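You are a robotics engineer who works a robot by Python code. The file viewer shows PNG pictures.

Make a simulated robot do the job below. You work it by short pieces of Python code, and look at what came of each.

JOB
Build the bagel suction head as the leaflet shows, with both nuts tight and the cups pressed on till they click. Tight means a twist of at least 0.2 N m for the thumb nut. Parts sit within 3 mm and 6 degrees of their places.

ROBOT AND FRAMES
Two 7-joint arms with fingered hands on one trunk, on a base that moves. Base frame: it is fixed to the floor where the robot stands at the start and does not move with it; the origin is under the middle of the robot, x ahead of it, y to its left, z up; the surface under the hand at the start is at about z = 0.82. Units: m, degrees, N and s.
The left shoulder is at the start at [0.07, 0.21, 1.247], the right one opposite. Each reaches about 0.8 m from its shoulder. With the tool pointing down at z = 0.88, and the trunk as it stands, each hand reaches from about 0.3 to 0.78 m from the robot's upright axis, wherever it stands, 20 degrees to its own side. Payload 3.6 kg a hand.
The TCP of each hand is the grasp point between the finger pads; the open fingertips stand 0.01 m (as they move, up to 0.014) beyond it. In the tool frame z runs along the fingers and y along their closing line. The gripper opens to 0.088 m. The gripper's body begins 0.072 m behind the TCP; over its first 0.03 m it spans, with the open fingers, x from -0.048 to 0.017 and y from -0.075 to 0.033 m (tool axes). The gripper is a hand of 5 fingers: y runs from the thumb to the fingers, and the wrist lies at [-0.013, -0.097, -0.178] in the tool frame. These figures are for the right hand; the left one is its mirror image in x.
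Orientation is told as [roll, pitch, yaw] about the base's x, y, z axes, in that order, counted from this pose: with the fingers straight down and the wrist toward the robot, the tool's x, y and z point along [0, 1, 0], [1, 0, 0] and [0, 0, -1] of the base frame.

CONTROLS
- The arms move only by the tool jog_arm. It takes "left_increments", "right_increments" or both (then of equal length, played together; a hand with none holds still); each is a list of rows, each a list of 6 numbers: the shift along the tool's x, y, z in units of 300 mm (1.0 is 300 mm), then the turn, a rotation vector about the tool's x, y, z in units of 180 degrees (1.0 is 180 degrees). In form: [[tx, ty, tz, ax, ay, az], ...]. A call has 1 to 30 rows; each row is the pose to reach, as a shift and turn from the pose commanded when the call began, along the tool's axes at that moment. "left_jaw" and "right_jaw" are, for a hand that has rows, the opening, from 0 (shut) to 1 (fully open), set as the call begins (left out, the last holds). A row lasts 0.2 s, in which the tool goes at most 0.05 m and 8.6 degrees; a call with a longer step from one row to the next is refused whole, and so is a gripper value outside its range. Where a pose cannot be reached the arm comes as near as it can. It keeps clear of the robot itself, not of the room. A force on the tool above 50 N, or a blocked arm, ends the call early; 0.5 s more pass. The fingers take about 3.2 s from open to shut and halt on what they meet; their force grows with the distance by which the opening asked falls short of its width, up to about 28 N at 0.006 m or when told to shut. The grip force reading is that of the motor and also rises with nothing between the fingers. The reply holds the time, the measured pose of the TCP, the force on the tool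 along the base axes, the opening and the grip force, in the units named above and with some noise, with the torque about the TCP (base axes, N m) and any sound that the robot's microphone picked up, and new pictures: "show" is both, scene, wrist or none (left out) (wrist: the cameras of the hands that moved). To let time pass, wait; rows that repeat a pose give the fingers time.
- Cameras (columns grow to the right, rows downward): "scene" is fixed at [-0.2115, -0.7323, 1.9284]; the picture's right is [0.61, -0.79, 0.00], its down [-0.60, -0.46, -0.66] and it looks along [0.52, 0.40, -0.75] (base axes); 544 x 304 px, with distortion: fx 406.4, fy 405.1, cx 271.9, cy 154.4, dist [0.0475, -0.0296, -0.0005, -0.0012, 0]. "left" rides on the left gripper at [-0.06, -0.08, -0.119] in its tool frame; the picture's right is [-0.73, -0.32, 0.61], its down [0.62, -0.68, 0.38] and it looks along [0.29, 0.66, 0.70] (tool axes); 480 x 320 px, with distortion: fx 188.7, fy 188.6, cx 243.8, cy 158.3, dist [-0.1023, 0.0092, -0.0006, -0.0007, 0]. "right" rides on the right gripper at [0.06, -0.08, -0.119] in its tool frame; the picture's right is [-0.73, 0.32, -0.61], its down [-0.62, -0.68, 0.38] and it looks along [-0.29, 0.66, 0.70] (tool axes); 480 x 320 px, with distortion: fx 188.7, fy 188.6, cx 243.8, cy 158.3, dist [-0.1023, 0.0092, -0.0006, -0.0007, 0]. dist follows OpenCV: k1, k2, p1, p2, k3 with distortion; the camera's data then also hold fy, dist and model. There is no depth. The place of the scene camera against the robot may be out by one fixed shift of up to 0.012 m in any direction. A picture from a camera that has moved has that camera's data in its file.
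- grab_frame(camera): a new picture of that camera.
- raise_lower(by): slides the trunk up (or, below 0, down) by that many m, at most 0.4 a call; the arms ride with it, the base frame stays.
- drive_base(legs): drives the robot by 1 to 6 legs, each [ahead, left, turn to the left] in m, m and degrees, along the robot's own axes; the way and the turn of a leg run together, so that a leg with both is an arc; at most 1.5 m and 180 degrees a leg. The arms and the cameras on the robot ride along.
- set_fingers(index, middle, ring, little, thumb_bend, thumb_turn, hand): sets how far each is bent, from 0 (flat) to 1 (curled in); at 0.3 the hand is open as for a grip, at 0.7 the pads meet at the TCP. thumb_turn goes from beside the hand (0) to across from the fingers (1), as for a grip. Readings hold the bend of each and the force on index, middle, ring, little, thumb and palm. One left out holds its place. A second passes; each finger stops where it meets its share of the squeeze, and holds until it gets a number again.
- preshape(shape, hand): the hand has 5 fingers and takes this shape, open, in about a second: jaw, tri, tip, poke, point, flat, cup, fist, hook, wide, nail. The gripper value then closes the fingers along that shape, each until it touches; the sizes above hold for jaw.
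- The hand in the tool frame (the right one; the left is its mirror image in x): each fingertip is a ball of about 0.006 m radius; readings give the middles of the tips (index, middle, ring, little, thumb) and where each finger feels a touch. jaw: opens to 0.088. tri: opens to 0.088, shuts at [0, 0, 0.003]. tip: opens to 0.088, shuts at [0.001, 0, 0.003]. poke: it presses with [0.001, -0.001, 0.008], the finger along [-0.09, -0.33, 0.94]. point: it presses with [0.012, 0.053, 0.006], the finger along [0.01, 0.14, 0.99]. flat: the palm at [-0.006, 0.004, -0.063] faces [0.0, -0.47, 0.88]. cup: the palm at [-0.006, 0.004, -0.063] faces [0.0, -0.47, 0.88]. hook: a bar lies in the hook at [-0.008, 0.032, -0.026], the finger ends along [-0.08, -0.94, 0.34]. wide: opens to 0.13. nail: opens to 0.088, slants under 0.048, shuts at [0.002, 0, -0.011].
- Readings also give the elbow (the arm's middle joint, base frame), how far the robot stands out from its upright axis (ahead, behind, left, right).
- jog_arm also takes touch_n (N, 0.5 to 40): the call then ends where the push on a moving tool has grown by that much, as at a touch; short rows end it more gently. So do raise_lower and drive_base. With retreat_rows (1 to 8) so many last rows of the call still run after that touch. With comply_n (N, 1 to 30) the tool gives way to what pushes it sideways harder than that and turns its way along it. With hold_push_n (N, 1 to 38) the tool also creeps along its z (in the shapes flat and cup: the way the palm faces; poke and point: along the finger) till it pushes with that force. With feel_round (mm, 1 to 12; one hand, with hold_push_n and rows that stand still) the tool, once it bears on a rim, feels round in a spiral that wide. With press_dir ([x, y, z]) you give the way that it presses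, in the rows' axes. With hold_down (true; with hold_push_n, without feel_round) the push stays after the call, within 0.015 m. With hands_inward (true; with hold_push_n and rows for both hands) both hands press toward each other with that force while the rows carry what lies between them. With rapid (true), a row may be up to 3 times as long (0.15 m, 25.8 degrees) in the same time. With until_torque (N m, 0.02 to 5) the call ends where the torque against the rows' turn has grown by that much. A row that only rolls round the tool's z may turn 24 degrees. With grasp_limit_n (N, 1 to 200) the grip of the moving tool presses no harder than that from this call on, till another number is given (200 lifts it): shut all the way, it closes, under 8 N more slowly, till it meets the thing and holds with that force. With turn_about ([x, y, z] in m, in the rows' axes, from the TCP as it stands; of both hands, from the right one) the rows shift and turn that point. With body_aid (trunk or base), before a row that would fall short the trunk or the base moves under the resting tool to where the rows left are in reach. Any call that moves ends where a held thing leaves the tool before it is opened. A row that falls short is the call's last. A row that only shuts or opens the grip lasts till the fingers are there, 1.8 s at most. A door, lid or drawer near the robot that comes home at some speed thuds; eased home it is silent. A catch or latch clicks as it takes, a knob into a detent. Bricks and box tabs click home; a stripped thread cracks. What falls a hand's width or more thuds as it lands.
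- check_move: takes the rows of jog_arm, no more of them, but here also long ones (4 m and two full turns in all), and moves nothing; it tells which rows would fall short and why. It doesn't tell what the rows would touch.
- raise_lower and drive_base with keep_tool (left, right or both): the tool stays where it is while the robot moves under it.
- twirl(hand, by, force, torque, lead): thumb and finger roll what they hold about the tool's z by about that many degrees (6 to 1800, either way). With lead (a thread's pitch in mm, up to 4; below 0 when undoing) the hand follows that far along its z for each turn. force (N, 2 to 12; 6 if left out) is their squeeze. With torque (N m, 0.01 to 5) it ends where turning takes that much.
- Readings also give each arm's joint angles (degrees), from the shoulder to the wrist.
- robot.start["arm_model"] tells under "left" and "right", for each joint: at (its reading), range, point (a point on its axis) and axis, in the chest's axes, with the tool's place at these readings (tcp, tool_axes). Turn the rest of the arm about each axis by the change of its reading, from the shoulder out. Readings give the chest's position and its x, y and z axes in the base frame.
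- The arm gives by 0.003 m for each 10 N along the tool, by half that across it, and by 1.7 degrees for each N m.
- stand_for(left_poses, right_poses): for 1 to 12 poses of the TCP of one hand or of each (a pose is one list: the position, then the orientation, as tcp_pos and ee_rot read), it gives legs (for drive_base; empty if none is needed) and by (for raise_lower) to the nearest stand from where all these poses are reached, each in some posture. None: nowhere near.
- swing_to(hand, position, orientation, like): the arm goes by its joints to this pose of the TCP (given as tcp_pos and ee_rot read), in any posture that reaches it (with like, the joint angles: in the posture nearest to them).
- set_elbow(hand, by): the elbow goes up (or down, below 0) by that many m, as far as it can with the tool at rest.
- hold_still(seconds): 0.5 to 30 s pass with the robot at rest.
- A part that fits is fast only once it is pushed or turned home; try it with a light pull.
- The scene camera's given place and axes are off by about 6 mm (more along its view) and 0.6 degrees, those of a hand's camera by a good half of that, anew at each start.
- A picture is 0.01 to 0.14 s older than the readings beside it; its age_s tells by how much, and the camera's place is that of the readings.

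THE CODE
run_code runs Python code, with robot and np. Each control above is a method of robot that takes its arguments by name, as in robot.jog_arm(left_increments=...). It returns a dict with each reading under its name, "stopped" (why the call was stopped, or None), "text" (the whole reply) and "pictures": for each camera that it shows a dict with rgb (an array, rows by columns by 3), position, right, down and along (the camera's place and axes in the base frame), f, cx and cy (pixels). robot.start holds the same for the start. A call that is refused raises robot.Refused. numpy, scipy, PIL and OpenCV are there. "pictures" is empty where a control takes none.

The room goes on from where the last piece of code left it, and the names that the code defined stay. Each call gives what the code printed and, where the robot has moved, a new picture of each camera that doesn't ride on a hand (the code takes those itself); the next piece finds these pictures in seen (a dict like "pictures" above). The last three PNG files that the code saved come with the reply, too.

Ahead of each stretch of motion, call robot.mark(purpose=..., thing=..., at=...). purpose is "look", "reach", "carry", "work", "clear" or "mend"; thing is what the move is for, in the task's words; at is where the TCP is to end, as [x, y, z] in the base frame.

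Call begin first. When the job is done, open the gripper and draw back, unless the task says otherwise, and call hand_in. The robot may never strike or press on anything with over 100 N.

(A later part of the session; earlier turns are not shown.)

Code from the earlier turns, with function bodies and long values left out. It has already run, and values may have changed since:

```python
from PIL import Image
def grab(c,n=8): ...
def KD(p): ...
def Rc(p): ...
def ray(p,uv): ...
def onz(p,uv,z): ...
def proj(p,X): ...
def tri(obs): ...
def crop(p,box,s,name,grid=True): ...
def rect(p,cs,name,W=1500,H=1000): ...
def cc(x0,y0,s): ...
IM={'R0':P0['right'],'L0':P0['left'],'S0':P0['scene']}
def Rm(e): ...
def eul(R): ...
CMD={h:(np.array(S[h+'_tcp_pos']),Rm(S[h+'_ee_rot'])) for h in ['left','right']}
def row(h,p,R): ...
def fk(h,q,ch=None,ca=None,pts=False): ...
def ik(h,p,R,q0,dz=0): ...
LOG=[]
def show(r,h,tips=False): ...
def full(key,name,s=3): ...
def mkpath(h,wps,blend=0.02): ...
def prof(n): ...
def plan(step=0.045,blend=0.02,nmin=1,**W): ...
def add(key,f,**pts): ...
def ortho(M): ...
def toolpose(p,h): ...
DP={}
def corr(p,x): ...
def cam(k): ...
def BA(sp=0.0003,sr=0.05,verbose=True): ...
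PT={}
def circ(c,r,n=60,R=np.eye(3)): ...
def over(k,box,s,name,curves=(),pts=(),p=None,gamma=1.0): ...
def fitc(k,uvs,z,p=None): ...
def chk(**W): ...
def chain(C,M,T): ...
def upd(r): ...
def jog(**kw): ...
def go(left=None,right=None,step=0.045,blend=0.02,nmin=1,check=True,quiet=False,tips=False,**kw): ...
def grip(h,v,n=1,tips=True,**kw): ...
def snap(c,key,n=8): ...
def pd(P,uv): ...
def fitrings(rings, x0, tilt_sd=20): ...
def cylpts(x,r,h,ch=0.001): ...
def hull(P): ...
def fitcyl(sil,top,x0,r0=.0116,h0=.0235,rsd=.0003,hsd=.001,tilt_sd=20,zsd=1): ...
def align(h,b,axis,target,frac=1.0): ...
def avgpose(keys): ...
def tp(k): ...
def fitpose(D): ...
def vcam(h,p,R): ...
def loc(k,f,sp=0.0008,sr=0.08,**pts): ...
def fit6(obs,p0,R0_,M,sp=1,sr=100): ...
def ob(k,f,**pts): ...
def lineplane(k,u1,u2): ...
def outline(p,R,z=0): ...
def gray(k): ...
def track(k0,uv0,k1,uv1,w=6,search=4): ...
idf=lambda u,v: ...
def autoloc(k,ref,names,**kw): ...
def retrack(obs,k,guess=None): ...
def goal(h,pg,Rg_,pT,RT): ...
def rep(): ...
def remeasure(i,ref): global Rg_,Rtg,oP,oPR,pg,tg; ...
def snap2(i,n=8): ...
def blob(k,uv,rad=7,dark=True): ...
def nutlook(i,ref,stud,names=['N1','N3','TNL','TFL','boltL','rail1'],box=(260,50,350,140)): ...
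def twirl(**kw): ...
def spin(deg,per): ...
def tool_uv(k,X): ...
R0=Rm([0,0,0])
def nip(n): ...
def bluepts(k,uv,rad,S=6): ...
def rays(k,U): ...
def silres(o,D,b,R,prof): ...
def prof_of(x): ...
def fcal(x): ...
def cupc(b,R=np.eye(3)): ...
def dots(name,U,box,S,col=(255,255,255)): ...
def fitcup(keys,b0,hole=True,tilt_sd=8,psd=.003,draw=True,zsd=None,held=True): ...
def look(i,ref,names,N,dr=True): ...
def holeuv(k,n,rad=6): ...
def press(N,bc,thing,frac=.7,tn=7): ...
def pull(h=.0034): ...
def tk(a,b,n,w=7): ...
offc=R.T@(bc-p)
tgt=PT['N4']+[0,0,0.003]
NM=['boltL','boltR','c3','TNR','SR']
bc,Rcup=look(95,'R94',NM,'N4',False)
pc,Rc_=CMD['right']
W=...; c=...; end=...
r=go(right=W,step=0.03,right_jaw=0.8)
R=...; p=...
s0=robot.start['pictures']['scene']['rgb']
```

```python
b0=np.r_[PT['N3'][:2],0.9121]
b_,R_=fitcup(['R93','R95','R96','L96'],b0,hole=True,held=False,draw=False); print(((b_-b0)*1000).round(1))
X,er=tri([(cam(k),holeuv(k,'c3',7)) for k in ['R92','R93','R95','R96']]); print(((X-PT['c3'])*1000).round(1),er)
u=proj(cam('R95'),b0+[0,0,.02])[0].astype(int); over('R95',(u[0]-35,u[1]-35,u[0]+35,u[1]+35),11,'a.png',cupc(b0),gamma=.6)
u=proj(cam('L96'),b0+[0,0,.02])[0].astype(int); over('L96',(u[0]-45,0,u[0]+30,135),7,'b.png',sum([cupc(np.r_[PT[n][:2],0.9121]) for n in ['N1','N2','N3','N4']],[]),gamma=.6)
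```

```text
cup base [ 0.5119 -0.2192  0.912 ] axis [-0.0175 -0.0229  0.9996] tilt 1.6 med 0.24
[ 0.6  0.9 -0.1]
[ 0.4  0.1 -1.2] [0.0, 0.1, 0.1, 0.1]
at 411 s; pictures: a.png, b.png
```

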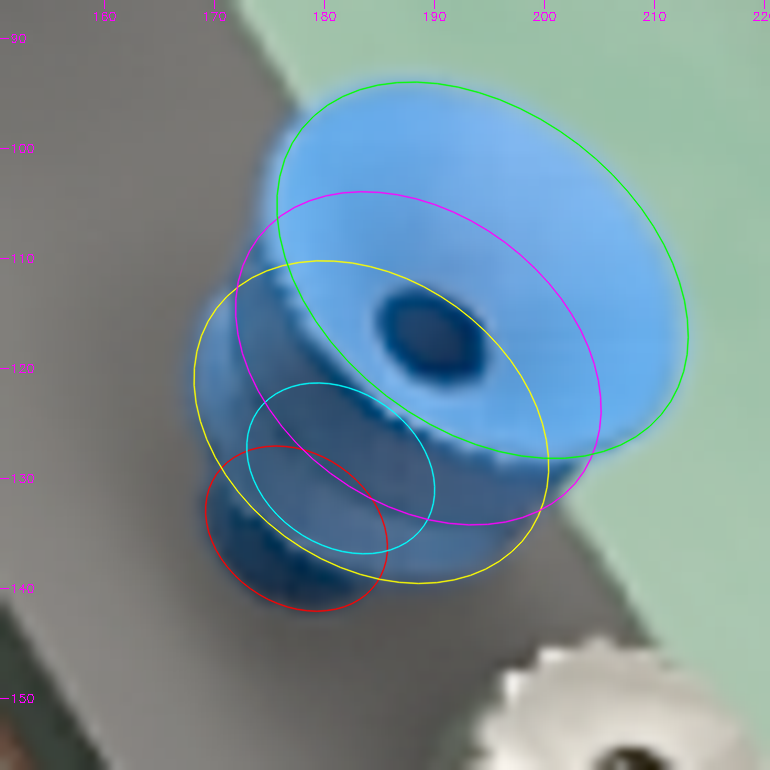

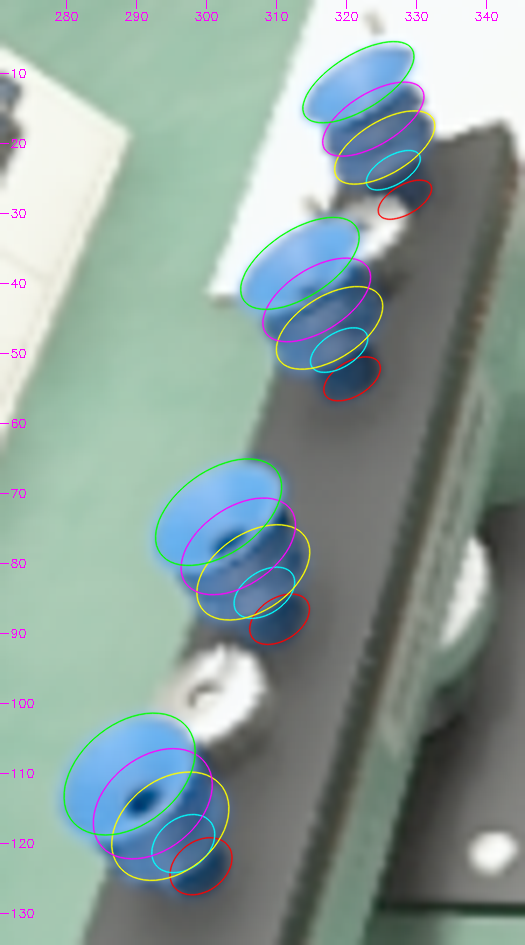

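Request:
hand_in()

```text
Handed in.
```

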